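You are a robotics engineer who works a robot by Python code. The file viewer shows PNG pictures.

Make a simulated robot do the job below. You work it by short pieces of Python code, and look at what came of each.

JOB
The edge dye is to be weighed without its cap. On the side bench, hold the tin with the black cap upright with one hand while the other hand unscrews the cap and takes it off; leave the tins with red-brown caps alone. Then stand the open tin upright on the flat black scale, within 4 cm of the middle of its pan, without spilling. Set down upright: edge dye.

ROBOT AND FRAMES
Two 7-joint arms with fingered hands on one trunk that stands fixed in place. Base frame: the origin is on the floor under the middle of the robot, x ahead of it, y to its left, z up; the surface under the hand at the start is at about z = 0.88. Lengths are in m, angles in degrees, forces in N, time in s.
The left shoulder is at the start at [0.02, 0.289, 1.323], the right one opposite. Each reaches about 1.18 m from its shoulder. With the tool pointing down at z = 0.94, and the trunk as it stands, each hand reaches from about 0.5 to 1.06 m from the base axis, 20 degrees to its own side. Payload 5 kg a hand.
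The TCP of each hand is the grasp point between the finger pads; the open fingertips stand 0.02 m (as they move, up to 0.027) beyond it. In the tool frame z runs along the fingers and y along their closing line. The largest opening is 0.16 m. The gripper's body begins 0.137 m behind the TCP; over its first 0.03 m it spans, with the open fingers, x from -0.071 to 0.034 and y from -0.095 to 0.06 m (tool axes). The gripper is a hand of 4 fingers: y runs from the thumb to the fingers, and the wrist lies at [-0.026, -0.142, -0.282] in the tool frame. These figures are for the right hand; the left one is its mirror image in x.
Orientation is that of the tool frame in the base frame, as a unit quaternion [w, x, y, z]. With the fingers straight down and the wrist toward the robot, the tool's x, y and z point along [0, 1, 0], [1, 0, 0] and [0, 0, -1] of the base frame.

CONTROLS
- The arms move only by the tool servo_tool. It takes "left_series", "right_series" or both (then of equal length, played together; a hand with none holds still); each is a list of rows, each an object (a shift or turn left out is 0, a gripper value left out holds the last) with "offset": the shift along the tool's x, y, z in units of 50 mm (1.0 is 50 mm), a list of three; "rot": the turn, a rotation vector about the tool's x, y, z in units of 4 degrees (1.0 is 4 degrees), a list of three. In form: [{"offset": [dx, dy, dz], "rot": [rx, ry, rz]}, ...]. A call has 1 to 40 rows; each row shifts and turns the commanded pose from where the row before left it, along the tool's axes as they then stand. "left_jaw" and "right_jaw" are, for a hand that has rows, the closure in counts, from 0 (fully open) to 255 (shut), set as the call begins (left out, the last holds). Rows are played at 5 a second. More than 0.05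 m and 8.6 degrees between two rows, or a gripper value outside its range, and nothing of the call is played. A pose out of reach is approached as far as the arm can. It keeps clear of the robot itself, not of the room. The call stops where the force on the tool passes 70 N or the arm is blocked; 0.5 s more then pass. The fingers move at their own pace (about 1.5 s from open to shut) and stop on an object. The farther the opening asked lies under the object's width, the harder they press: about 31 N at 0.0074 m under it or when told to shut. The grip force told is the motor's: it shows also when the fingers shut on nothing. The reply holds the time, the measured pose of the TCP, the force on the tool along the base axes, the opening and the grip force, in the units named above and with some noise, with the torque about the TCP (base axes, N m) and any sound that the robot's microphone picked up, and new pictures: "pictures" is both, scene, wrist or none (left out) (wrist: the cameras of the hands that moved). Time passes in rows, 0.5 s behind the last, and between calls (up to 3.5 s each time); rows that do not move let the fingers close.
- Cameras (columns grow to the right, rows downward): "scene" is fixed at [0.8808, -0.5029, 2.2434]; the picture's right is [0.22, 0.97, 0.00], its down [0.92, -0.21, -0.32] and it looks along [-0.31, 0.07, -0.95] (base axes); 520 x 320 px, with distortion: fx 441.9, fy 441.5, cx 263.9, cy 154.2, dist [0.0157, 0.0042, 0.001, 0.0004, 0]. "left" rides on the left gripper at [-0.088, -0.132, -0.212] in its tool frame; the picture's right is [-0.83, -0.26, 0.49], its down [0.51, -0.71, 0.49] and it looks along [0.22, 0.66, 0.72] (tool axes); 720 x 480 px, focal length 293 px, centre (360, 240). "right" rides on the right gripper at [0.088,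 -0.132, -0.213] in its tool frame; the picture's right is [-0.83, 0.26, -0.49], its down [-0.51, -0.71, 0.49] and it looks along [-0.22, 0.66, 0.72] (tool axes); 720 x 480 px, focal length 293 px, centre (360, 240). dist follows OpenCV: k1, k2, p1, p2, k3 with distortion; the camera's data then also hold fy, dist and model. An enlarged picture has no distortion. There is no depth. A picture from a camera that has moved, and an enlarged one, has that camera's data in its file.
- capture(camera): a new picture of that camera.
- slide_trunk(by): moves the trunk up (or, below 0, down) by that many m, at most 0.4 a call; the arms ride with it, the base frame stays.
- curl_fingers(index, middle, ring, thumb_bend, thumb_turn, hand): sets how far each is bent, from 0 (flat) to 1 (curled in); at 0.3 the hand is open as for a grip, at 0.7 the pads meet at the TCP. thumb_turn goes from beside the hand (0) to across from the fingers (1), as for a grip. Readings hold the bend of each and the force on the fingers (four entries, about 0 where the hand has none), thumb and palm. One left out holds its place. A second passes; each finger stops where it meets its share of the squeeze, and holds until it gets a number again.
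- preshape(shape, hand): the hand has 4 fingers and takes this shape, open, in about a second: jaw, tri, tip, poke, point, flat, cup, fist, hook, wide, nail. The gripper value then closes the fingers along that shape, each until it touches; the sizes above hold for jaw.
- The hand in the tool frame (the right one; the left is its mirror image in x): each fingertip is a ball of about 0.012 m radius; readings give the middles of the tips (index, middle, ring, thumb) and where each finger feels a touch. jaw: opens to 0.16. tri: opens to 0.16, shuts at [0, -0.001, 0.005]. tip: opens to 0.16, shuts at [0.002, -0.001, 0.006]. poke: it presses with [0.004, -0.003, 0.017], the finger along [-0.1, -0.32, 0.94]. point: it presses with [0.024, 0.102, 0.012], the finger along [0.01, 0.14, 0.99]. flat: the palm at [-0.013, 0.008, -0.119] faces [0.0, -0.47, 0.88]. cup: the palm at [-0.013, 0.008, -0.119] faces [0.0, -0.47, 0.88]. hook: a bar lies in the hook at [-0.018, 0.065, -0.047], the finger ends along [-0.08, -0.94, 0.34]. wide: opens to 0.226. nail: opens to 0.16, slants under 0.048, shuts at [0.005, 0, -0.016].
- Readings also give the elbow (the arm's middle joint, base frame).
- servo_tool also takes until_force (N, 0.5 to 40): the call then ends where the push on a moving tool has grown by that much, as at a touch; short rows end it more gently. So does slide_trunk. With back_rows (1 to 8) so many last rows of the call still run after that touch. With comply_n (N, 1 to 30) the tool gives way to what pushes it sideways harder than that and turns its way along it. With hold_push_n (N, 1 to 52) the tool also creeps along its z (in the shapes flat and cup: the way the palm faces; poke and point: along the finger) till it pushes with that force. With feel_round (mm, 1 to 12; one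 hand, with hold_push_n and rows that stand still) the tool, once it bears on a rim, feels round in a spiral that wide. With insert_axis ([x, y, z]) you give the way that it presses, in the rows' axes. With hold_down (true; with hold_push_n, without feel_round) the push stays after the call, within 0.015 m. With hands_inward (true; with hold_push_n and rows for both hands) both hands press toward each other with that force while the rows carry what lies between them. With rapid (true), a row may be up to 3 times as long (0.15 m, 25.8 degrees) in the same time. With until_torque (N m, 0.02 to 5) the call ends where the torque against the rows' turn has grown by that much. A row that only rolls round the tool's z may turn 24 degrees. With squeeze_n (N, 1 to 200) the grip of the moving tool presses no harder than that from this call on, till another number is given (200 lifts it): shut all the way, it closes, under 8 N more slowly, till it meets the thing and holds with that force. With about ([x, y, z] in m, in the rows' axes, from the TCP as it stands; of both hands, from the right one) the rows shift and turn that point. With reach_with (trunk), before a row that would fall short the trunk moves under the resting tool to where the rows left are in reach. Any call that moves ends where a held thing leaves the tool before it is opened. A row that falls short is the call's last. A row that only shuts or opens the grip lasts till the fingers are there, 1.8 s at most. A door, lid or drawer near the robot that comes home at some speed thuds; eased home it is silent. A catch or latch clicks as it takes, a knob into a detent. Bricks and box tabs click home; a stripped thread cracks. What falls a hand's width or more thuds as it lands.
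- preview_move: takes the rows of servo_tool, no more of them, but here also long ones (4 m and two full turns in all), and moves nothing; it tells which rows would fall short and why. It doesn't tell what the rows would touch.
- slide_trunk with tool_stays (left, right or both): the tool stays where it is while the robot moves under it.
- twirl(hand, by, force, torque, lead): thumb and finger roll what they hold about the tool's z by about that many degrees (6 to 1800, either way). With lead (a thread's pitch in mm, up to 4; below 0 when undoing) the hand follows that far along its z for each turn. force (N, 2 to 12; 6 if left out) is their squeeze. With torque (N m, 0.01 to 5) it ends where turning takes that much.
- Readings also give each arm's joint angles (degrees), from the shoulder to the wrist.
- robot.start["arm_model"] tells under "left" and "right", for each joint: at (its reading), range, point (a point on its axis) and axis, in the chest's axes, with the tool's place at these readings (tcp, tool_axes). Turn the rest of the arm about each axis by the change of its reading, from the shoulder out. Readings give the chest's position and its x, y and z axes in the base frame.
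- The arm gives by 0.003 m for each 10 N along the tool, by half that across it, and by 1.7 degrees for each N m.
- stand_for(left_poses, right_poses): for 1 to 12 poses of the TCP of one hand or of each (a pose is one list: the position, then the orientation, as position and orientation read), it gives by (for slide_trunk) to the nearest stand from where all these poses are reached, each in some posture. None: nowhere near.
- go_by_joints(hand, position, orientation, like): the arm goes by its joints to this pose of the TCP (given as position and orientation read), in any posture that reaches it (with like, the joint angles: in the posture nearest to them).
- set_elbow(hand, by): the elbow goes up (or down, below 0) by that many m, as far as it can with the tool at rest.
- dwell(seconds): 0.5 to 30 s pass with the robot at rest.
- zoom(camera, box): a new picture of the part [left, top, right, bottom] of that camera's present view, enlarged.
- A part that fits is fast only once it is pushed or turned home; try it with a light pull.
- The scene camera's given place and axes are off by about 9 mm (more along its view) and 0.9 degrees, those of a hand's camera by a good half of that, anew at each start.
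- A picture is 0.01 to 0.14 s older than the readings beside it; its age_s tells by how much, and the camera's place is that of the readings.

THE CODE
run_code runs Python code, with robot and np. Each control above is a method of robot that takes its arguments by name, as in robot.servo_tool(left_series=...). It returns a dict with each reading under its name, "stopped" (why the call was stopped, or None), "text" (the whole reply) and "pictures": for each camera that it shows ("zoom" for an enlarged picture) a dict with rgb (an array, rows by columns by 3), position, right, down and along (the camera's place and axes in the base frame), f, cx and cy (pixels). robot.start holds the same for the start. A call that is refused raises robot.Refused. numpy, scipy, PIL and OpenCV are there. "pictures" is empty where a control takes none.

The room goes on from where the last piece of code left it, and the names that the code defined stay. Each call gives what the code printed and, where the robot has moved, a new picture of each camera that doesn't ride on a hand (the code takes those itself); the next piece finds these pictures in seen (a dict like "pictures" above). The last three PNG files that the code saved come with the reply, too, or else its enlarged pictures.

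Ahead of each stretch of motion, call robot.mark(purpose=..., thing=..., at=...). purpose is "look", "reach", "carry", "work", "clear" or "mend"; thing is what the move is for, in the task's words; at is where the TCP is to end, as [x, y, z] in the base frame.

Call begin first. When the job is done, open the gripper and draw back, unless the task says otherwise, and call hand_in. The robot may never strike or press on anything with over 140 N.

Request:
begin()

```text
The code runs in /workdir/runs/start0.
time_s: 0.0
left_position: [0.5942, -0.0801, 1.2152]
left_orientation: [-0.001, 0.706, 0.708, 0.0]
left_ft_force: [-0.9, -0.2, -0.3]
left_torque: [-0.01, 0.0, -0.01]
left_opening: 0.1596
left_grip_force: 0.1
left_shape: jaw
left_bend: [0.3, 0.3, 0.3, 0.3, 0.97]
left_finger forces: [0.0, 0.0, 0.1, 0.0, 0.0, 0.0]
left_fingertips: [[-0.0116, 0.0908, 0.0044], [0.0195, 0.0918, 0.0061], [0.0483, 0.0932, 0.0], [0.0003, -0.0931, 0.0026]]
left_joint angles: [141.0, 6.4, 60.4, 106.2, 96.6, 59.6, -85.5]
left_elbow: [0.317, 0.3102, 1.6633]
right_position: [0.4064, -0.5258, 1.1687]
right_orientation: [0.0, 0.707, 0.707, 0.001]
right_ft_force: [-1.5, 0.2, 0.7]
right_torque: [0.01, -0.03, 0.01]
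right_opening: 0.1594
right_grip_force: 0.0
right_shape: jaw
right_bend: [0.3, 0.3, 0.3, 0.3, 0.97]
right_finger forces: [0.0, 0.0, 0.1, 0.0, 0.0, 0.1]
right_fingertips: [[0.011, 0.0912, 0.0053], [-0.0195, 0.0923, 0.0058], [-0.0477, 0.0926, 0.0004], [-0.0002, -0.0924, 0.0037]]
right_joint angles: [166.1, -4.3, -54.2, 138.0, -99.2, 41.9, 63.2]
right_elbow: [0.1506, -0.2819, 1.7546]
trunk travel left (down, up): [-0.325, 0.365]
chest position: [0.0068, -0.0046, 1.3226]
chest axes: [[1.0, 0.0004, -0.0055], [-0.0004, 1.0, 0.0024], [0.0055, -0.0024, 1.0]]
at 0 s; pictures: scene
```

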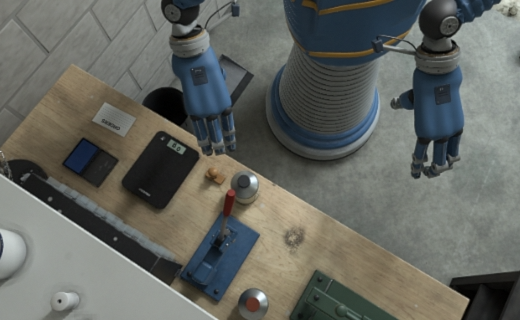

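```python
from PIL import Image
import json
print(robot.start.keys())
print(robot.start['arm_model'])
def save(p,name,s=1):
    im=Image.fromarray(p['rgb'].astype(np.uint8))
    if s!=1: im=im.resize((int(im.width*s),int(im.height*s)),Image.LANCZOS)
    im.save(name)
def info(p): return {k:v for k,v in p.items() if k!='rgb'}
S0=robot.capture(camera='scene')['pictures']['scene']; save(S0,'s0.png',2.5); print(info(S0))
L0=robot.capture(camera='left')['pictures']['left']; save(L0,'l0.png',1.5); print(info(L0))
R0=robot.capture(camera='right')['pictures']['right']; save(R0,'r0.png',1.5); print(info(R0))
```

```text
dict_keys(['stopped', 'text', 'time_s', 'left_position', 'left_orientation', 'left_ft_force', 'left_torque', 'left_opening', 'left_grip_force', 'left_shape', 'left_bend', 'left_finger forces', 'left_fingertips', 'left_joint angles', 'left_elbow', 'right_position', 'right_orientation', 'right_ft_force', 'right_torque', 'right_opening', 'right_grip_force', 'right_shape', 'right_bend', 'right_finger forces', 'right_fingertips', 'right_joint angles', 'right_elbow', 'trunk travel left (down, up)', 'chest position', 'chest axes', 'pictures', 'arm_model'])
{'left': {'at': [141.0, 6.4, 60.38, 106.2, 96.59, 59.64, -85.53], 'range': [[-66.0, 170.0], [-23.0, 147.0], [-147.0, 147.0], [2.0, 144.0], [-164.0, 164.0], [-115.0, 115.0], [-172.0, 172.0]], 'point': [[0.0127, 0.2114, 0.0005], [0.0127, 0.2923, 0.0003], [0.096, 0.3075, 0.1043], [0.3059, 0.313, 0.3391], [0.3647, 0.1946, 0.3047], [0.4363, -0.0473, 0.1817], [0.4699, -0.0475, 0.1381]], 'axis': [[0.0, -1.0, 0.0024], [-0.7806, 0.0015, 0.625], [-0.6211, -0.1133, -0.7755], [0.6442, 0.4898, -0.5875], [-0.2554, 0.8617, 0.4384], [0.7902, -0.0753, 0.6083], [-0.6098, 0.0026, 0.7925]], 'slides': [False, False, False, False, False, False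, False], 'tcp': [0.5816, -0.0747, -0.0987], 'tool_axes': [[-0.0005, 1.0, -0.0038], [0.9999, 0.0006, 0.0101], [0.0101, -0.0038, -0.9999]]}, 'right': {'at': [166.06, -4.3, -54.16, 138.02, -99.18, 41.88, 63.18], 'range': [[-66.0, 170.0], [-23.0, 147.0], [-147.0, 147.0], [2.0, 144.0], [-164.0, 164.0], [-115.0, 115.0], [-172.0, 172.0]], 'point': [[0.0127, -0.205, 0.0015], [0.0127, -0.2859, 0.0017], [0.0442, -0.2755, 0.1317], [0.138, -0.2793, 0.4323], [0.1869, -0.3774, 0.3508], [0.2474, -0.5453, 0.1342], [0.281, -0.5455, 0.0906]], 'axis': [[0.0, -1.0, 0.0024], [0.9718, -0.0006, -0.2356], [0.235, 0.0773, 0.9689], [0.7775, 0.5833, -0.2351], [0.2155, -0.5983, -0.7718], [0.7072, -0.4493, 0.5458], [0.6099, -0.0026, -0.7925]], 'slides': [False, False, False, False, False, False, False], 'tcp': [0.3927, -0.5198, -0.1464], 'tool_axes': [[-0.0001, 1.0, -0.0034], [0.9999, 0.0001, 0.0102], [0.0102, -0.0034, -0.9999]]}}
{'position': array([ 0.8808, -0.5029,  2.2434]), 'right': array([0.2229, 0.9748, 0.    ]), 'down': array([ 0.9234, -0.2111, -0.3205]), 'along': array([-0.3124,  0.0714, -0.9473]), 'f': 441.9, 'cx': 263.9, 'cy': 154.2, 'fy': 441.5, 'dist': array([0.0157, 0.0042, 0.001 , 0.0004, 0.    ]), 'model': 'radial', 'age_s': 0.05}
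{'position': array([ 0.4635, -0.1676,  1.4274]), 'right': array([-0.2572, -0.8343, -0.4875]), 'down': array([-0.7093,  0.5057, -0.4911]), 'along': array([ 0.6563,  0.2194, -0.7219]), 'f': 292.7, 'cx': 360.0, 'cy': 240.0, 'age_s': 0.038}
{'position': array([ 0.2749, -0.4374,  1.381 ]), 'right': array([ 0.2585, -0.8352,  0.4853]), 'down': array([-0.7092, -0.5052, -0.4918]), 'along': array([ 0.656 , -0.217 , -0.7229]), 'f': 292.7, 'cx': 360.0, 'cy': 240.0, 'age_s': 0.035}
at 0 s; pictures: s0.png, l0.png, r0.png
```

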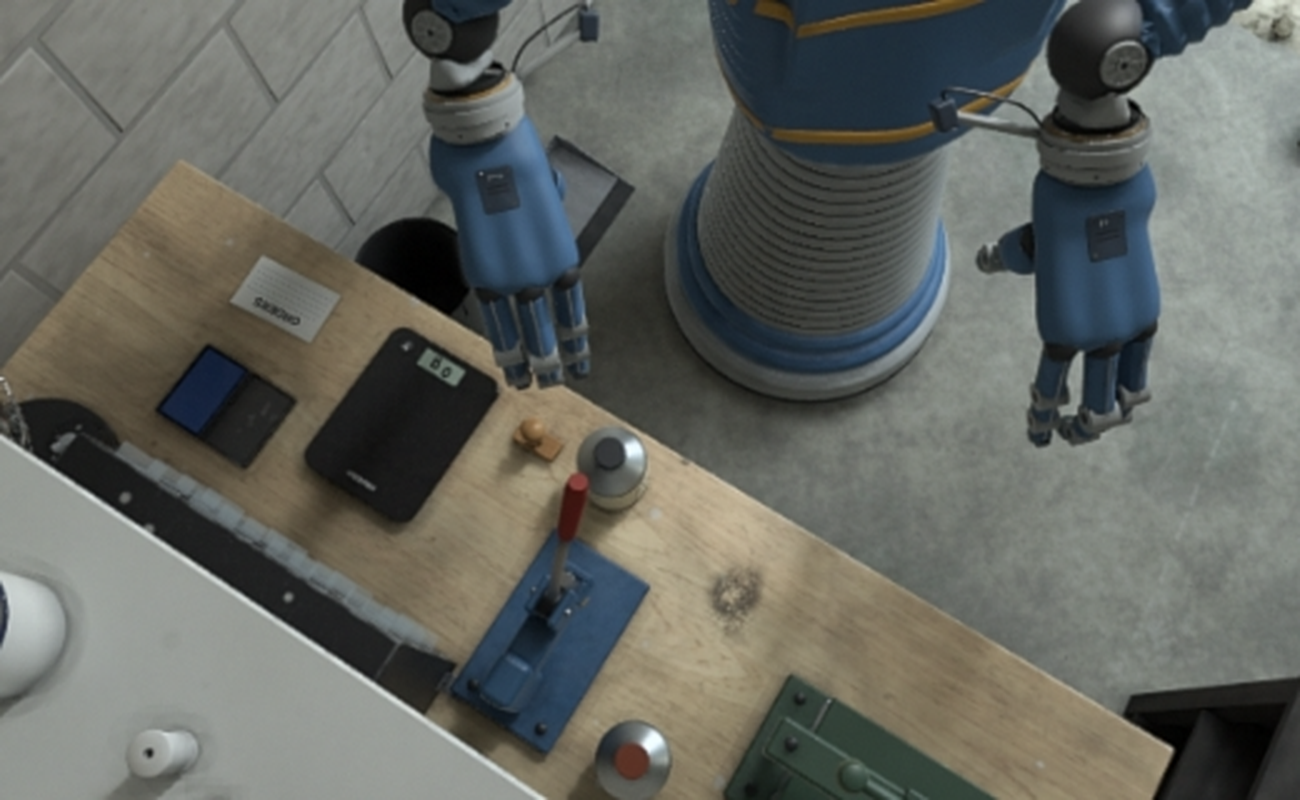

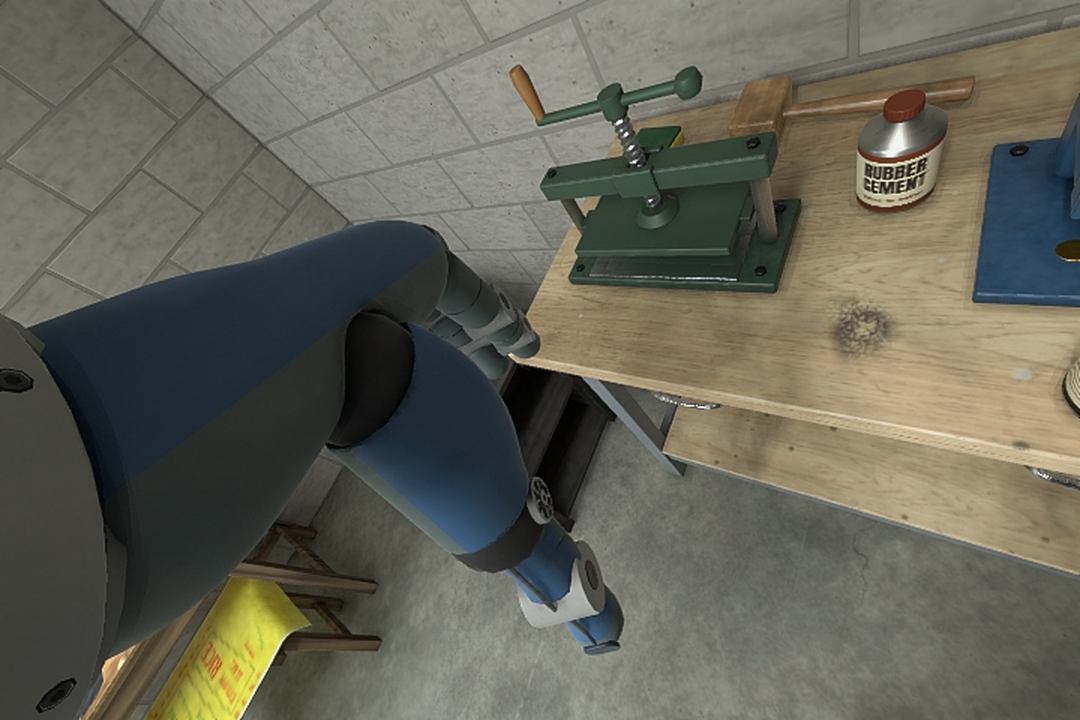

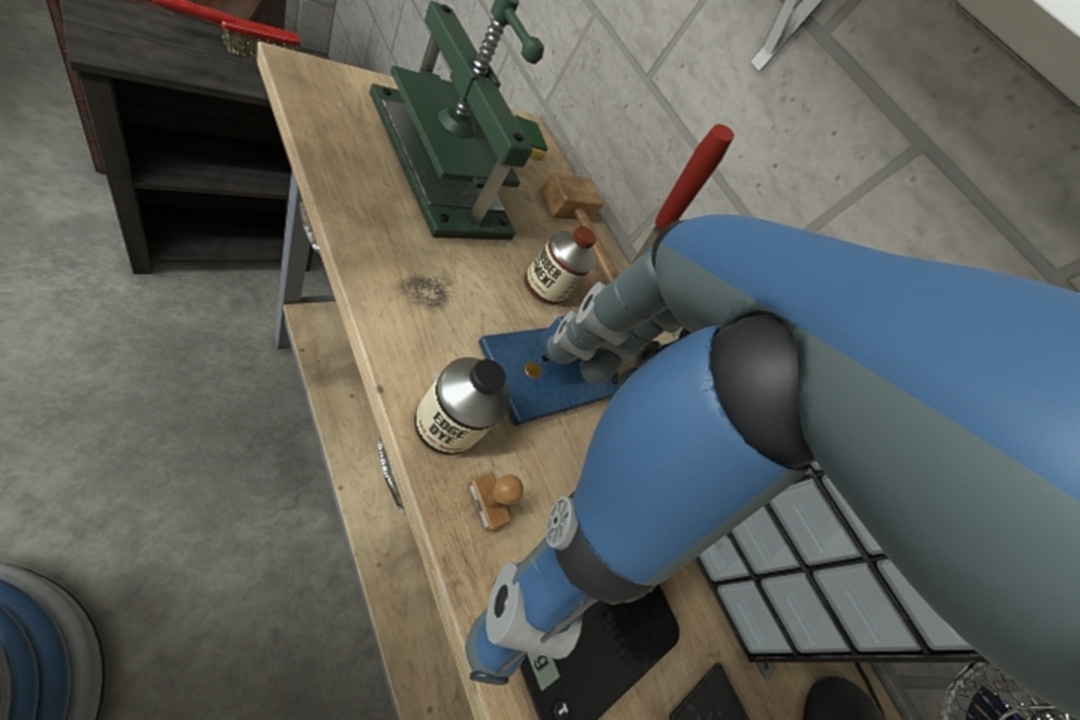

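```python
Z1=robot.zoom(camera='scene',box=[190,145,290,235])['pictures']['zoom']; save(Z1,'z1.png'); print(info(Z1),Z1['rgb'].shape)
Z2=robot.zoom(camera='right',box=[250,210,400,370])['pictures']['zoom']; save(Z2,'z2.png'); print(info(Z2),Z2['rgb'].shape)
Z3=robot.zoom(camera='scene',box=[100,115,220,225])['pictures']['zoom']; save(Z3,'z3.png'); print(info(Z3),Z3['rgb'].shape)
```

```text
{'position': array([ 0.8808, -0.5029,  2.2434]), 'right': array([0.2229, 0.9748, 0.    ]), 'down': array([ 0.9234, -0.2111, -0.3205]), 'along': array([-0.3124,  0.0714, -0.9473]), 'f': 1576.2, 'cx': 345.0, 'cy': 32.7, 'age_s': 0.05} (321, 520, 3)
{'position': array([ 0.2749, -0.4374,  1.381 ]), 'right': array([ 0.2585, -0.8352,  0.4853]), 'down': array([-0.7092, -0.5052, -0.4918]), 'along': array([ 0.656 , -0.217 , -0.7229]), 'f': 878.2, 'cx': 465.0, 'cy': 90.0, 'age_s': 0.035} (480, 720, 3)
{'position': array([ 0.8808, -0.5029,  2.2434]), 'right': array([0.2229, 0.9748, 0.    ]), 'down': array([ 0.9234, -0.2111, -0.3205]), 'along': array([-0.3124,  0.0714, -0.9473]), 'f': 1289.7, 'cx': 562.7, 'cy': 114.4, 'age_s': 0.05} (321, 520, 3)
at 0 s; pictures: z1.png, z2.png, z3.png
```

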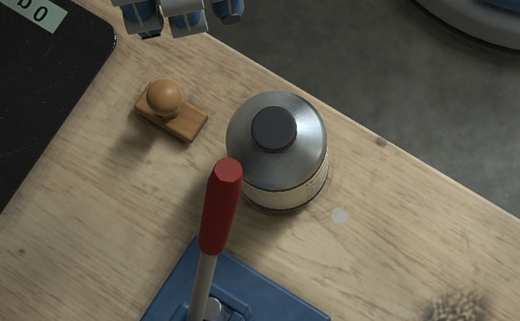

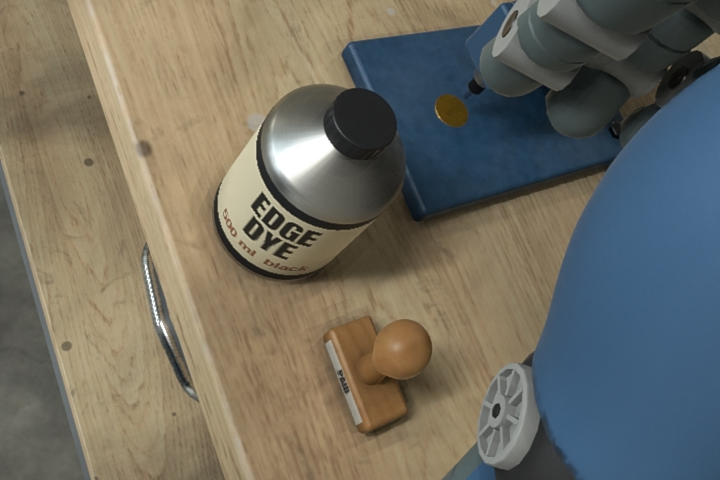

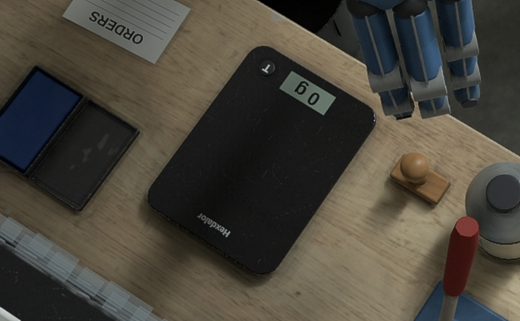

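```python
import cv2
np.set_printoptions(precision=4,suppress=True)
def ray(p,u,v):
    f=p['f']; fy=p.get('fy',f)
    if 'dist' in p:
        K=np.array([[f,0,p['cx']],[0,fy,p['cy']],[0,0,1]])
        x,y=cv2.undistortPoints(np.array([[[u,v]]],float),K,np.array(p['dist'],float))[0,0]
    else: x=(u-p['cx'])/f; y=(v-p['cy'])/fy
    d=p['along']+x*p['right']+y*p['down']
    return np.array(p['position']),d/np.linalg.norm(d)
def atz(p,u,v,z):
    o,d=ray(p,u,v); return o+d*(z-o[2])/d[2]
def tri(*obs):
    A=np.zeros((3,3));b=np.zeros(3);R=[]
    for p,u,v in obs:
        o,d=ray(p,u,v);M=np.eye(3)-np.outer(d,d);A+=M;b+=M@o;R.append((o,M))
    x=np.linalg.solve(A,b)
    return x,[round(float(np.linalg.norm(M@(x-o))),4) for o,M in R]
def proj(p,X):
    X=np.atleast_2d(X)-p['position']
    z=X@p['along'];x=X@p['right']/z;y=X@p['down']/z
    if 'dist' in p:
        k1,k2,p1,p2,k3=p['dist'];r2=x*x+y*y;k=1+k1*r2+k2*r2*r2
        x,y=x*k+2*p1*x*y+p2*(r2+2*x*x),y*k+p1*(r2+2*y*y)+2*p2*x*y
    return np.c_[x*p['f']+p['cx'],y*p.get('fy',p['f'])+p['cy']]
print('cap',tri((Z1,274,127),(Z2,363,119)))
print('stamp knob',tri((Z1,164,97),(Z2,402,349)))
print('spot',tri((Z1,339,215),(Z2,254,122)))
print('knot',tri((Z1,381,143),(Z2,143,148)))
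print('lever top',tri((Z1,228,170),(R0,722/1.5,132/1.5)))
print('stain',tri((S0,735/2.5,594/2.5),(R0,424/1.5,291/1.5),(L0,861/1.5,328/1.5)))
print('stain',tri((R0,424/1.5,291/1.5),(L0,861/1.5,328/1.5)))
print('red cap',tri((S0,630/2.5,761/2.5),(R0,585/1.5,235/1.5),(L0,905/1.5,100/1.5)))
print('red cap',tri((R0,585/1.5,235/1.5),(L0,905/1.5,100/1.5)))
print('bench corner',tri((S0,1172/2.5,748/2.5),(R0,259/1.5,43/1.5)))
print('spot LR',tri((Z2,254,122),(L0,1022/1.5,374/1.5)))
print('knot LR',tri((Z2,143,148),(L0,1021/1.5,445/1.5)))
print('plate corner',tri((S0,650/2.5,586/2.5),(R0,480/1.5,338/1.5),(L0,973/1.5,298/1.5)))
for n,(u,v) in dict(a=(256,42),b=(380,116),c=(266,281),d=(142,202)).items(): print('scale',n,atz(Z3,u,v,0.90))
print('edge',atz(S0,182/2.5,160/2.5,.88),atz(S0,1172/2.5,748/2.5,.88))
Z4=robot.zoom(camera='right',box=[300,340,520,480])['pictures']['zoom']; save(Z4,'z4.png')
Z5=robot.zoom(camera='right',box=[340,40,560,240])['pictures']['zoom']; save(Z5,'z5.png')
Z6=robot.zoom(camera='left',box=[560,130,720,330])['pictures']['zoom']; save(Z6,'z6.png')
```

```text
cap (array([ 0.5434, -0.4911,  1.0279]), [0.007, 0.007])
stamp knob (array([ 0.4768, -0.5744,  0.959 ]), [0.0062, 0.0062])
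spot (array([ 0.5974, -0.4504,  0.8953]), [0.0068, 0.0068])
knot (array([ 0.5433, -0.4008,  0.895 ]), [0.0075, 0.0075])
lever top (array([ 0.6377, -0.5276,  1.2955]), [0.0061, 0.0061])
stain (array([ 0.7183, -0.38  ,  0.9002]), [0.0076, 0.0086, 0.0076])
stain (array([ 0.7296, -0.3865,  0.8843]), [0.0051, 0.0051])
red cap (array([ 0.8749, -0.539 ,  1.0233]), [0.0056, 0.0067, 0.0037])
red cap (array([ 0.8878, -0.5481,  1.0136]), [0.002, 0.002])
bench corner (array([1.0015, 0.068 , 0.8903]), [0.0098, 0.0098])
spot LR (array([ 0.613 , -0.4598,  0.8759]), [0.0034, 0.0034])
knot LR (array([ 0.5575, -0.4091,  0.8746]), [0.0037, 0.0037])
plate corner (array([ 0.6878, -0.4775,  0.9068]), [0.0075, 0.0094, 0.0063])
scale a [ 0.2776 -0.7177  0.9   ]
scale b [ 0.3948 -0.5978  0.9   ]
scale c [ 0.5487 -0.7476  0.9   ]
scale d [ 0.4339 -0.8646  0.9   ]
edge [-0.0418 -0.9758  0.88  ] [0.9991 0.0824 0.88  ]
at 0 s; pictures: z4.png, z5.png, z6.png
```

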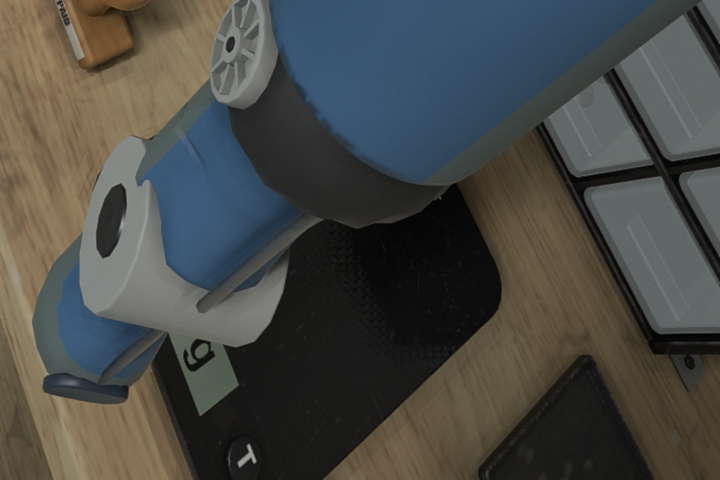

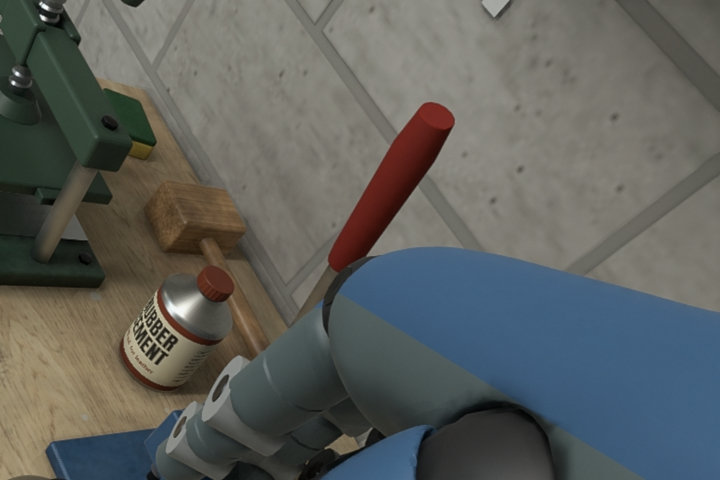

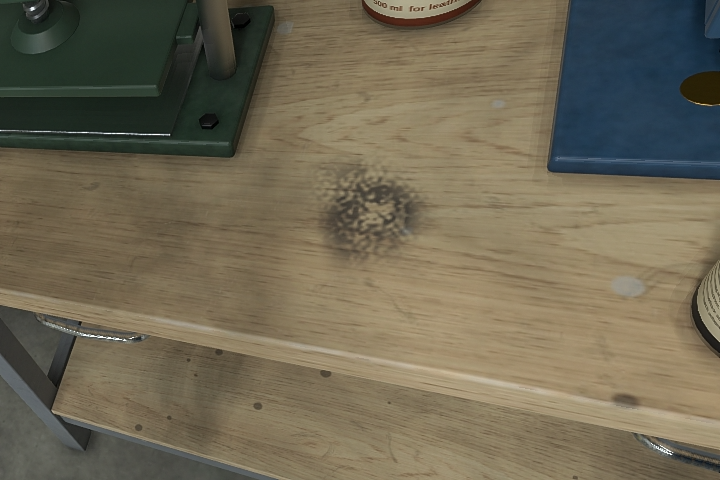

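```python
def zm(cam,box,name=None,s=1):
    p=robot.zoom(camera=cam,box=box)['pictures']['zoom']
    if name: save(p,name,s)
    return p
A1=zm('right',[245,225,385,318],'a1.png',1.5)
A2=zm('scene',[200,160,287,214],'a2.png',2)
A3=zm('scene',[170,185,320,320],'a3.png',2)
for p in (A1,A2,A3): print(info(p),p['rgb'].shape)
```

```text
{'position': array([ 0.2749, -0.4374,  1.381 ]), 'right': array([ 0.2585, -0.8352,  0.4853]), 'down': array([-0.7092, -0.5052, -0.4918]), 'along': array([ 0.656 , -0.217 , -0.7229]), 'f': 1505.4, 'cx': 591.4, 'cy': 78.0, 'age_s': 0.035} (480, 720, 3)
{'position': array([ 0.8808, -0.5029,  2.2434]), 'right': array([0.2229, 0.9748, 0.    ]), 'down': array([ 0.9234, -0.2111, -0.3205]), 'along': array([-0.3124,  0.0714, -0.9473]), 'f': 2625.4, 'cx': 381.2, 'cy': -34.4, 'age_s': 0.05} (321, 520, 3)
{'position': array([ 0.8808, -0.5029,  2.2434]), 'right': array([0.2229, 0.9748, 0.    ]), 'down': array([ 0.9234, -0.2111, -0.3205]), 'along': array([-0.3124,  0.0714, -0.9473]), 'f': 1053.4, 'cx': 304.9, 'cy': -73.4, 'age_s': 0.05} (321, 520, 3)
at 0 s; pictures: a1.png, a2.png, a3.png
```

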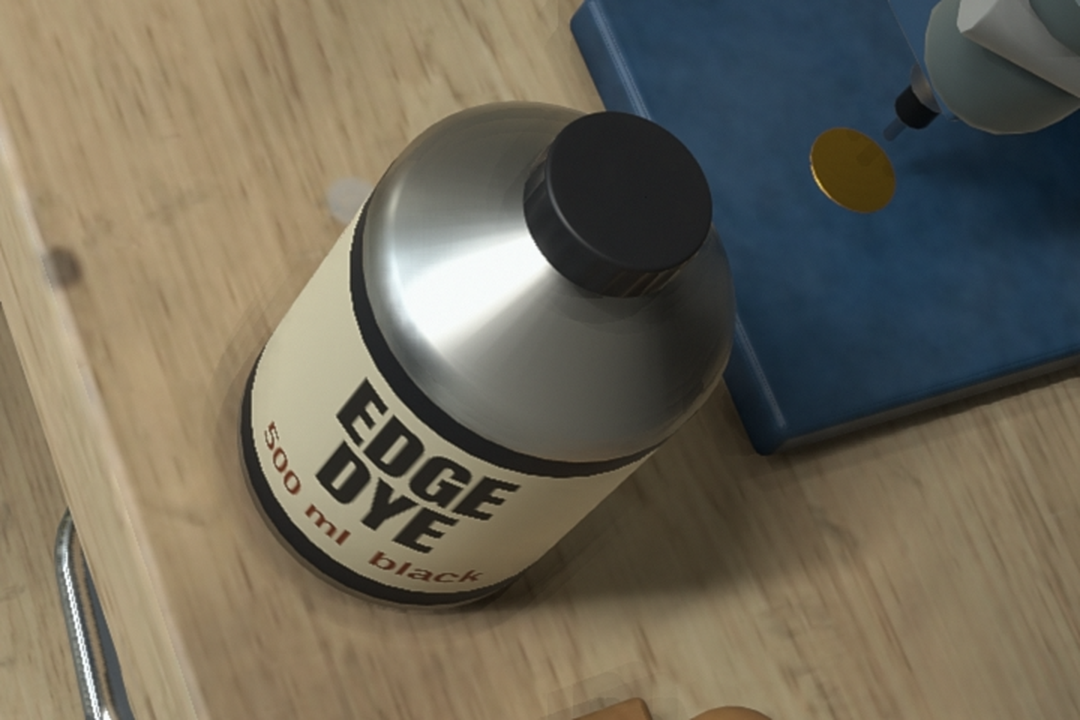

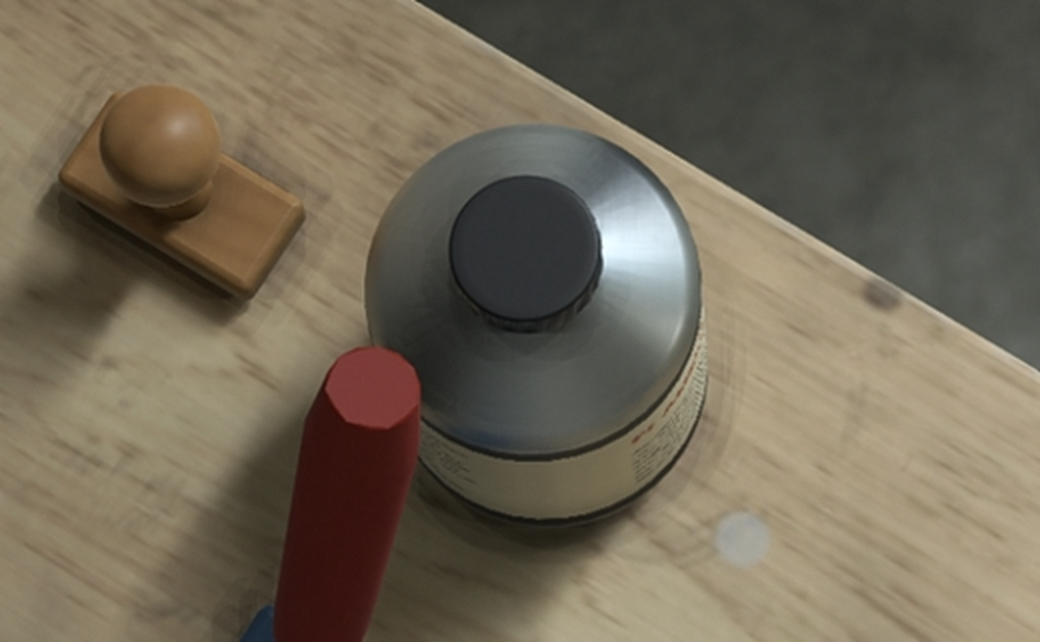

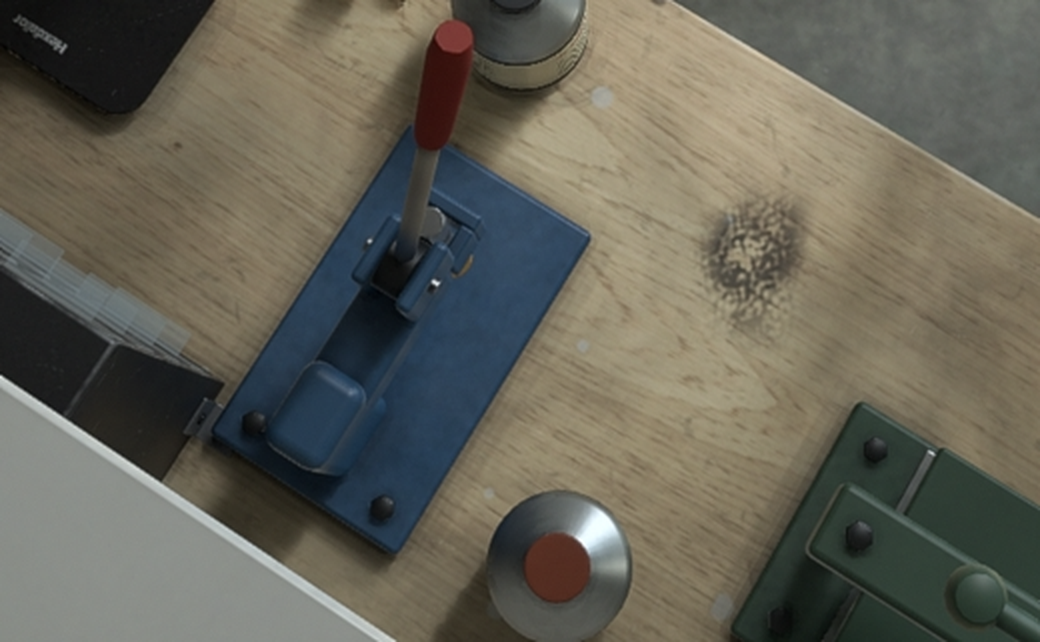

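```python
from scipy.optimize import least_squares
from scipy.spatial.transform import Rotation as Rot
def corr(p,e):
    # e: shift (camera axes) and turn (camera axes)
    Rc=np.c_[p['right'],p['down'],p['along']]
    U,_,Vt=np.linalg.svd(Rc);Rc=U@Vt
    Rn=Rc@Rot.from_rotvec(e[3:]).as_matrix()
    q=dict(p);q['position']=p['position']+Rc@e[:3];q['right'],q['down'],q['along']=Rn.T
    return q
def o(c,p,u,v,s=1): return (c,p,u/s,v/s)
PT={
'cap':[o('r',A1,628,191,1.5),o('s',A2,524,248,2)],
'b_spot1':[o('r',A1,351,200,1.5),o('s',A2,742,540,2),o('l',Z6,628,286)],
'b_knot':[o('r',A1,62,266,1.5),o('s',A2,882,292,2),o('l',Z6,625,401)],
'b_spot2':[o('s',A3,583,345,2),o('l',Z6,498,104),o('r',Z5,85,418)],
'b_spot3':[o('s',A3,722,607,2),o('l',Z6,284,26),o('r',Z5,95,296)],
'knob':[o('s',A2,160,145,2),o('r',Z2,402,349)],
'lever':[o('s',A2,373,387,2),o('r',Z5,436,116)],
'lever2':[o('s',A3,430,140,2),o('r',Z5,345,262)],
'redcap':[o('s',A3,557,567,2),o('r',Z5,216,279),o('l',L0,905,99,1.5)],
'bolt1':[o('s',A3,875,448,2),o('l',Z6,208,120),o('r',R0,444,218,1.5)],
'bolt2':[o('s',A3,859,535,2),o('r',Z5,109,122),o('l',L0,753,143,1.5)],
'brass':[o('r',A1,852,169,1.5),o('l',Z6,714,88)],
'T':[o('s',Z3,267,67),o('r',Z4,245,459)],
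'd1':[o('s',Z3,292,71),o('r',Z4,201,415)],
'd2':[o('s',Z3,279,88),o('r',Z4,240,386)],
'corner':[o('s',S0,1172,748,2.5),o('r',R0,259,43,1.5)],
}
def BA(PT,zprior=(0.88,0.006)):
    names=list(PT);X0=np.array([tri(*[(p,u,v) for c,p,u,v in PT[n]])[0] for n in names])
    ci={'s':0,'l':1,'r':2}
    sig=np.array([[.005,.005,.009]+[np.radians(.55)]*3]+[[.003]*3+[np.radians(.32)]*3]*2)
    def res(x):
        E=x[:18].reshape(3,6);zb=x[18];X=x[19:].reshape(-1,3);r=list((E/sig).ravel())+[(zb-zprior[0])/zprior[1]]
        for n,P in zip(names,X):
            for c,p,u,v in PT[n]:
                s=max(1.0,p['f']/ (441 if c=='s' else 293)*0.35)*(4 if n=='lever2' else 1)
                r+=list((proj(corr(p,E[ci[c]]),P)[0]-[u,v])/s)
            if n.startswith('b_'): r.append((P[2]-zb)/0.0005)
        return np.array(r)
    s=least_squares(res,np.r_[np.zeros(18),.88,X0.ravel()],loss='soft_l1',f_scale=2,x_scale=0.01)
    cov=np.linalg.inv(s.jac.T@s.jac);sd=np.sqrt(np.diag(cov))
    E=s.x[:18].reshape(3,6);X=dict(zip(names,s.x[19:].reshape(-1,3)))
    print('cost',s.cost,'zb',s.x[18],sd[18]);print(E[:,:3],np.degrees(E[:,3:]))
    for i,n in enumerate(names): print(n,X[n],sd[19+3*i:22+3*i])
    return dict(zip('slr',E)),X,s.x[18]
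E,X,zb=BA(PT)
from PIL import ImageDraw
def circ(c,r,z,n=72):
    a=np.linspace(0,2*np.pi,n);return np.c_[c[0]+r*np.cos(a),c[1]+r*np.sin(a),np.full(n,z)]
def overlay(p,curves,name,s=1.5):
    im=Image.fromarray(p['rgb'].astype(np.uint8));im=im.resize((int(im.width*s),int(im.height*s)),Image.LANCZOS);d=ImageDraw.Draw(im)
    for C in curves:
        d.line([tuple(q) for q in proj(p,C)*s],fill=(255,0,0),width=1)
    im.save(name)
c=X['cap']
cur=[circ(c,.0175,c[2]),circ(c,.0175,c[2]-.015),circ(c,.04,zb),circ(c,.04,zb+.085)]
overlay(corr(A1,E['r']),cur,'o1.png');overlay(corr(A2,E['s']),cur,'o2.png',2)
```

```text
cost 11.19281627111707 zb 0.881310933241395 0.0042792206132906095
[[-0.004   0.0015 -0.0034]
 [-0.0009  0.001  -0.0049]
 [-0.0019 -0.0009  0.0049]] [[-0.6199 -0.4102  0.3607]
 [-0.3636  0.0964 -0.1237]
 [ 0.0105  0.2904  0.0043]]
cap [ 0.5541 -0.5013  1.0155] [0.0033 0.0031 0.0037]
b_spot1 [ 0.6092 -0.4611  0.8814] [0.0036 0.0034 0.0043]
b_knot [ 0.5535 -0.4096  0.8813] [0.0034 0.0032 0.0043]
b_spot2 [ 0.7609 -0.5091  0.8812] [0.0043 0.0037 0.0043]
b_spot3 [ 0.9325 -0.4612  0.8813] [0.0053 0.0039 0.0043]
knob [ 0.4861 -0.5866  0.9416] [0.0033 0.0035 0.0043]
lever [ 0.6472 -0.5362  1.2914] [0.0033 0.0029 0.0027]
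lever2 [ 0.6737 -0.5621  1.199 ] [0.005  0.0038 0.0039]
redcap [ 0.8867 -0.549   1.0142] [0.0047 0.0038 0.0038]
bolt1 [ 0.8638 -0.3488  0.9062] [0.0048 0.0036 0.0045]
bolt2 [ 0.9073 -0.3876  1.0675] [0.0047 0.0034 0.0036]
brass [ 0.6891 -0.5782  0.9001] [0.0041 0.0039 0.0045]
T [ 0.3237 -0.7268  0.9032] [0.0034 0.0045 0.0053]
d1 [ 0.3332 -0.7014  0.9005] [0.0034 0.0043 0.0053]
d2 [ 0.3495 -0.7188  0.9001] [0.0034 0.0044 0.0052]
corner [1.0148 0.0601 0.8805] [0.0067 0.0055 0.0063]
at 0 s; pictures: o1.png, o2.png
```

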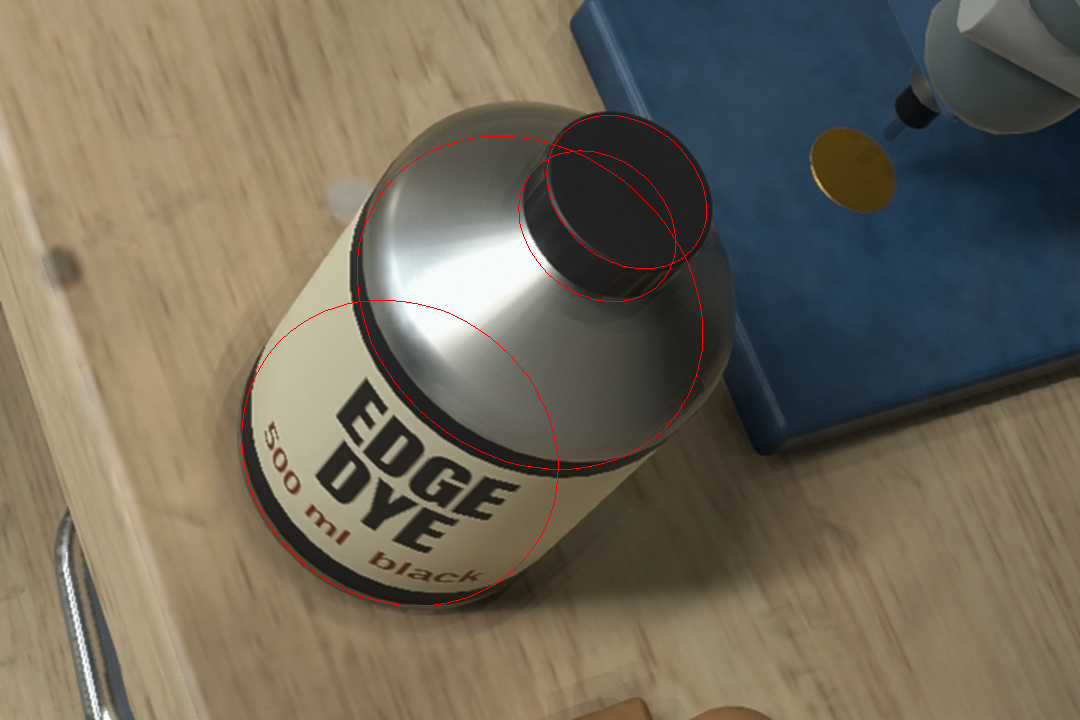

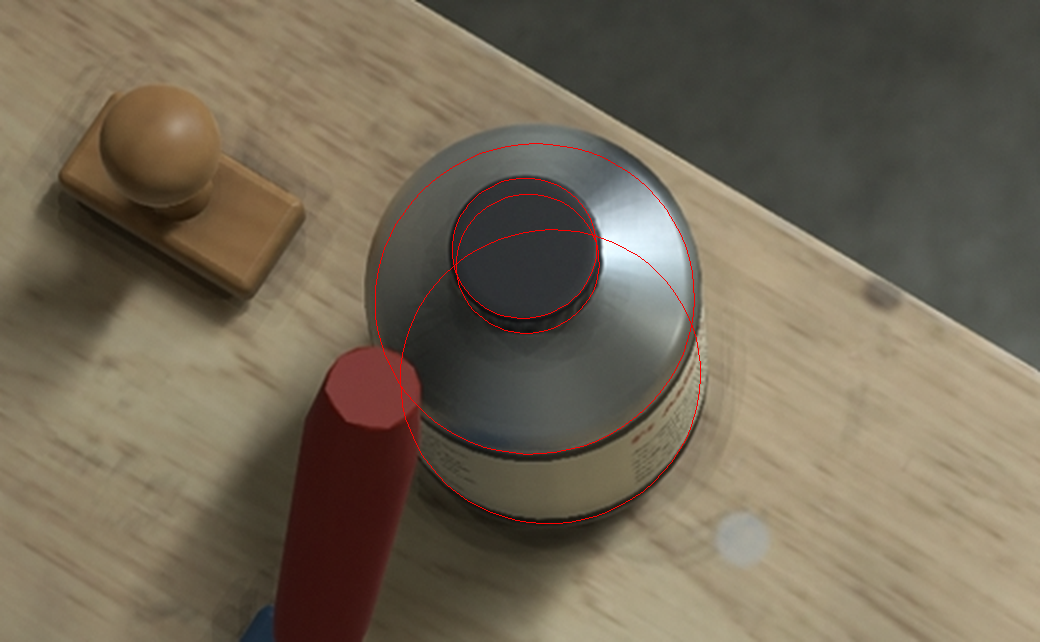

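```python
st=robot.start;AM=st['arm_model']
CP=np.array(st['chest position']);CA=np.array(st['chest axes']).T
def fk(h,q,full=False,cp=None):
    m=AM[h];R=np.eye(3);t=np.zeros(3);pts=[]
    cp=CP if cp is None else cp
    for i in range(7):
        p=np.array(m['point'][i]);a=np.array(m['axis'][i]);a=a/np.linalg.norm(a)
        pts.append(R@p+t)
        Ri=Rot.from_rotvec(a*np.radians(q[i]-m['at'][i])).as_matrix()
        t=t+R@(p-Ri@p);R=R@Ri
    P=cp+CA@(R@np.array(m['tcp'])+t);Rt=CA@R@np.array(m['tool_axes']).T
    if full: return P,Rt,np.array([cp+CA@p for p in pts])
    return P,Rt
def Q2R(q): return Rot.from_quat([q[1],q[2],q[3],q[0]]).as_matrix()
def R2Q(R):
    x,y,z,w=Rot.from_matrix(R).as_quat();return [float(w),float(x),float(y),float(z)]
def Rz(a): return Rot.from_euler('z',a,degrees=True).as_matrix()
def Rdown(psi): return Rz(psi)@np.array([[0,1,0],[1,0,0],[0,0,-1.]]).T
def Rside(phi,pitch=0): return Rz(phi)@Rot.from_euler('y',pitch,degrees=True).as_matrix()@np.array([[0,0,1],[0,-1,0],[1,0,0.]]).T
def ik(h,P,R,q0,w=0.002,cp=None):
    lo,hi=np.array(AM[h]['range']).T
    def r(q):
        p,Rt=fk(h,q,cp=cp);return np.r_[(p-P)*100,Rot.from_matrix(Rt@R.T).as_rotvec()*30,(q-q0)*w]
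    s=least_squares(r,np.clip(q0,lo+2.1,hi-2.1),bounds=(lo+2,hi-2));return s.x,np.linalg.norm(s.fun[:6])
for h in ('left','right'): print(fk(h,st[h+'_joint angles'],True))
tin=X['cap'].copy()
pose=lambda P,R:[float(v) for v in P]+R2Q(R)
for xy in [(0.554,-0.501),(0.66,-0.38),(0.72,-0.31),(0.78,-0.25),(0.84,-0.18)]:
    for psi in (-90,-60,-30,0,30):
        P=np.r_[xy,1.015];q,e=ik('left',P,Rdown(psi),np.array(st['left_joint angles']))
        r=robot.stand_for(left_poses=[pose(P,Rdown(psi))])
        print(xy,psi,q.round(0),round(e,2),r['text'][:150].replace('\n',' | '))
```

```text
(array([ 0.5877, -0.0793,  1.2206]), array([[-0.0007,  1.    ,  0.0044],
       [ 1.    ,  0.0008, -0.0025],
       [-0.0025,  0.0044, -1.    ]]), array([[ 0.0194,  0.2068,  1.3235],
       [ 0.0194,  0.2877,  1.3235],
       [ 0.1033,  0.3027,  1.4271],
       [ 0.3144,  0.3077,  1.6608],
       [ 0.3731,  0.1894,  1.6258],
       [ 0.444 , -0.0522,  1.5019],
       [ 0.4774, -0.0524,  1.4581]]))
(array([ 0.399 , -0.5242,  1.1732]), array([[-0.0001,  1.    ,  0.0056],
       [ 1.    ,  0.0001, -0.0011],
       [-0.0011,  0.0056, -1.    ]]), array([[ 0.0196, -0.2096,  1.3235],
       [ 0.0196, -0.2905,  1.3235],
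       [ 0.0517, -0.2804,  1.4534],
       [ 0.147 , -0.2849,  1.7536],
       [ 0.1955, -0.3828,  1.6717],
       [ 0.255 , -0.5503,  1.4544],
       [ 0.2884, -0.5504,  1.4107]]))
(0.554, -0.501) -90 [  94.  -21.   78.   65.   86.   37. -170.] 7.81 by: None
(0.554, -0.501) -60 [  85.  -21.   90.   63.   67.   52. -149.] 3.89 by: None
(0.554, -0.501) -30 [  84.  -21.   90.   71.   49.   65. -111.] 6.33 by: None
(0.554, -0.501) 0 [ 84. -21.  90.  74.  46.  79. -84.] 10.84 by: None
(0.554, -0.501) 30 [ 86. -21.  90.  74.  53.  89. -58.] 15.89 by: None
(0.66, -0.38) -90 [ 88. -21.  89.  36. -68. -57. -40.] 0.68 by: None
(0.66, -0.38) -60 [  98.  -17.   72.   55.  101.   41. -167.] 0.0 by: 0.0
(0.66, -0.38) -30 [ 101.  -21.   70.   59.   78.   53. -119.] 0.0 by: 0.0
(0.66, -0.38) 0 [ 86. -21.  90.  62.  49.  81. -95.] 3.08 by: None
(0.66, -0.38) 30 [ 87. -21.  90.  63.  52.  93. -69.] 8.17 by: None
(0.72, -0.31) -90 [ 91. -21.  78.  24. -49. -61. -55.] 0.15 by: None
(0.72, -0.31) -60 [  92.   -9.   81.   58.   90.   46. -170.] 1.14 by: 0.0
(0.72, -0.31) -30 [ 107.  -17.   58.   61.   92.   42. -125.] 0.0 by: 0.0
(0.72, -0.31) 0 [ 96. -21.  76.  54.  67.  72. -98.] 0.01 by: 0.0
(0.72, -0.31) 30 [ 87. -21.  90.  54.  51.  92. -76.] 4.58 by: None
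(0.78, -0.25) -90 [ 89. -21.  78.  12. -46. -67. -65.] 1.29 by: None
(0.78, -0.25) -60 [  94.   -3.   78.   60.   90.   43. -170.] 3.47 by: 0.0
(0.78, -0.25) -30 [ 104.  -11.   59.   57.   94.   41. -135.] 0.0 by: 0.0
(0.78, -0.25) 0 [ 107.  -21.   52.   52.   93.   55. -101.] 0.0 by: 0.0
(0.78, -0.25) 30 [ 87. -21.  90.  45.  51.  89. -84.] 2.51 by: None
(0.84, -0.18) -90 [ 93. -21.   4.   9.  33. -68. -77.] 3.11 by: None
(0.84, -0.18) -60 [  95.    3.   75.   62.   90.   39. -170.] 6.01 by: None
(0.84, -0.18) -30 [ 101.   -6.   62.   52.   97.   42. -147.] 0.0 by: 0.0
(0.84, -0.18) 0 [ 105.  -15.   52.   50.   93.   53. -109.] 0.0 by: 0.0
(0.84, -0.18) 30 [ 88. -21.  90.  33.  52.  84. -94.] 0.92 by: None
at 0 s; pictures: scene
```

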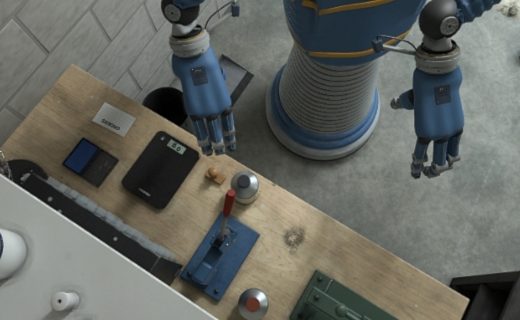

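```python
cs=lambda p:corr(p,E['s']);cl=lambda p:corr(p,E['l']);cr=lambda p:corr(p,E['r'])
e1=atz(cs(A2),415/2,0,zb);e2=atz(cs(A3),1040/2,217/2,zb);print('edge',e1,e2)
ed=(e2-e1)/np.linalg.norm(e2-e1);en=np.array([ed[1],-ed[0],0]);print(ed,en,'tin from edge',(tin-e1)@en)
print('stamp corners',tri((cs(A2),305/2,210/2),(cr(Z2),326,333)),tri((cs(A2),250/2,293/2),(cr(Z2),370,316)))
print('green ball',tri((cl(L0),688/1.5,81/1.5),(cr(R0),532/1.5,49/1.5),(cs(A3),976/2,595/2)))
print('green corner',atz(cs(A3),862/2,402/2,.897),'blue corners',atz(cs(A3),590/2,236/2,.897),atz(cs(A3),410/2,127/2,.897))
print('pivot',atz(cs(A3),400/2,262/2,1.07))
sc=[atz(cs(Z3),u,v,0.900) for u,v in [(256,40),(381,115),(266,281),(141,203)]];print(sc,np.mean(sc,0))
from scipy.spatial.transform import Slerp
def rows_of(poses):
    out=[]
    for (P0,R0_),(P1,R1) in zip(poses[:-1],poses[1:]):
        out.append({'offset':[float(v) for v in R0_.T@(P1-P0)/0.05],'rot':[float(v) for v in np.degrees(Rot.from_matrix(R0_.T@R1).as_rotvec())/4]})
    return out
def cur(r,h): return np.array(r[h+'_position']),Q2R(r[h+'_orientation'])
def interp(a,b,n):
    s=Slerp([0,1],Rot.from_matrix([a[1],b[1]]))
    return [(a[0]+(b[0]-a[0])*t,s(t).as_matrix()) for t in np.linspace(0,1,n+1)]
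def track(h,poses,q):
    out=[]
    for P,R in poses:
        q,e=ik(h,P+np.array([-.007,.001,.005]),R,q,w=0.01);out.append((q,e))
    return out
a=cur(st,'right')
for phi in (-45,-35,-20):
    Rg=Rside(phi,12);G=np.r_[tin[:2],zb+.07]
    pre=G-Rg[:,2]*0.08+[0,0,.05]
    ps=interp(a,(pre,Rg),16)+[(G,Rg)]
    print(phi,robot.preview_move(right_series=rows_of(ps))['text'])
    for (q,e),p in list(zip(track('right',ps,np.array(st['right_joint angles'])),ps))[::4]+[(track('right',ps,np.array(st['right_joint angles']))[-1],ps[-1])]: print('  ',q.round(0),round(e,2),fk('right',q,True)[2][[3,5]].round(2).tolist())
```

```text
edge [ 0.4434 -0.5148  0.8813] [ 0.7495 -0.2044  0.8813]
[0.7021 0.7121 0.    ] [ 0.7121 -0.7021  0.    ] tin from edge 0.06934554062861274
stamp corners (array([ 0.4973, -0.5556,  0.891 ]), [0.0001, 0.0001]) (array([ 0.5174, -0.5749,  0.8963]), [0.0009, 0.0009])
green ball (array([ 0.9451, -0.3485,  1.156 ]), [0.0011, 0.0011, 0.0001])
green corner [ 0.8355 -0.3481  0.897 ] blue corners [ 0.6975 -0.4895  0.897 ] [ 0.6027 -0.5872  0.897 ]
pivot [ 0.7112 -0.5973  1.07  ]
[array([ 0.2875, -0.7344,  0.9   ]), array([ 0.4068, -0.614 ,  0.9   ]), array([ 0.5603, -0.7662,  0.9   ]), array([ 0.4455, -0.8843,  0.9   ])] [ 0.425  -0.7497  0.9   ]
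-45 right hand would fall short: row 2, 3, 4, 5, 6, 7, 8, 9, 10, 11, 12, 13, 14, 15, 16, 17 (row 2: joint 4 at its end (1 is at the shoulder); short by 0.007 m and 5.0 degrees; another posture of the arm reaches the last pose; with reach_with the robot looks for a place from which the rows are in reach)
right fingertips at the last pose, as now bent (base frame): [[0.492, -0.569, 0.962], [0.488, -0.567, 0.933], [0.479, -0.559, 0.906], [0.62, -0.437, 0.952]]
   [ 166.   -4.  -54.  138. -100.   42.   64.] 0.0 [[0.15, -0.28, 1.75], [0.26, -0.55, 1.46]]
   [163.   8. -53. 142. -64.  46.  52.] 7.07 [[0.17, -0.38, 1.74], [0.23, -0.56, 1.37]]
   [ 92.  73.  30. 142. -32. 113. -15.] 13.04 [[0.17, -0.71, 1.3], [0.22, -0.38, 1.06]]
   [ -4.  35. 145. 142. -67. 113. -55.] 2.22 [[0.02, -0.53, 0.94], [0.26, -0.22, 1.08]]
   [ -2.  15. 145. 123. -84. 113. -29.] 6.96 [[0.04, -0.39, 0.89], [0.34, -0.14, 1.01]]
   [  5.  26. 145. 109. -64. 113. -12.] 6.12 [[0.09, -0.47, 0.92], [0.41, -0.22, 0.94]]
-35 right hand would fall short: row 2, 3, 4, 5, 6, 7, 8, 9, 10, 11, 12, 13, 14, 15, 16, 17 (row 2: joint 4 at its end (1 is at the shoulder); short by 0.004 m and 3.0 degrees; another posture of the arm reaches the last pose; with reach_with the robot looks for a place from which the rows are in reach)
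right fingertips at the last pose, as now bent (base frame): [[0.506, -0.579, 0.963], [0.501, -0.577, 0.933], [0.49, -0.571, 0.906], [0.608, -0.425, 0.952]]
   [ 166.   -4.  -54.  138. -100.   42.   64.] 0.0 [[0.15, -0.28, 1.75], [0.26, -0.55, 1.46]]
   [164.   9. -54. 142. -67.  46.  52.] 6.0 [[0.16, -0.39, 1.74], [0.23, -0.57, 1.37]]
   [150.  54. -41. 142. -40.  84.  21.] 12.61 [[0.16, -0.66, 1.53], [0.19, -0.53, 1.13]]
   [168. 145. -27. 142. -63. 102. -51.] 4.51 [[-0.03, -0.53, 0.95], [0.25, -0.25, 1.07]]
   [168. 145. -31. 138. -65. 112. -21.] 7.32 [[-0.03, -0.53, 0.95], [0.25, -0.24, 1.03]]
   [168. 145. -25. 127. -57. 101. -13.] 7.95 [[-0.03, -0.54, 0.95], [0.3, -0.29, 0.98]]
-20 right hand would fall short: row 3, 4, 5, 6, 7, 8, 9, 10, 11, 12, 13, 14, 15, 16, 17 (row 3: joint 4 at its end (1 is at the shoulder); short by 0.011 m and 8.0 degrees; another posture of the arm reaches the last pose; with reach_with the robot looks for a place from which the rows are in reach)
right fingertips at the last pose, as now bent (base frame): [[0.527, -0.588, 0.962], [0.522, -0.587, 0.933], [0.51, -0.584, 0.906], [0.586, -0.414, 0.952]]
   [ 166.   -4.  -54.  138. -100.   42.   64.] 0.0 [[0.15, -0.28, 1.75], [0.26, -0.55, 1.46]]
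   [165.  11. -55. 142. -71.  47.  52.] 4.32 [[0.15, -0.4, 1.74], [0.22, -0.57, 1.37]]
   [161.  41. -52. 142. -49.  68.  35.] 9.84 [[0.14, -0.61, 1.62], [0.18, -0.57, 1.2]]
   [168. 114. -39. 142. -50. 102. -19.] 7.24 [[0.0, -0.69, 1.12], [0.21, -0.34, 1.04]]
   [168. 145. -29. 140. -61. 106. -24.] 0.48 [[-0.03, -0.53, 0.95], [0.25, -0.25, 1.05]]
   [168. 145. -24. 128. -55.  94. -16.] 2.31 [[-0.03, -0.54, 0.95], [0.31, -0.29, 0.99]]
at 0 s; pictures: scene
```

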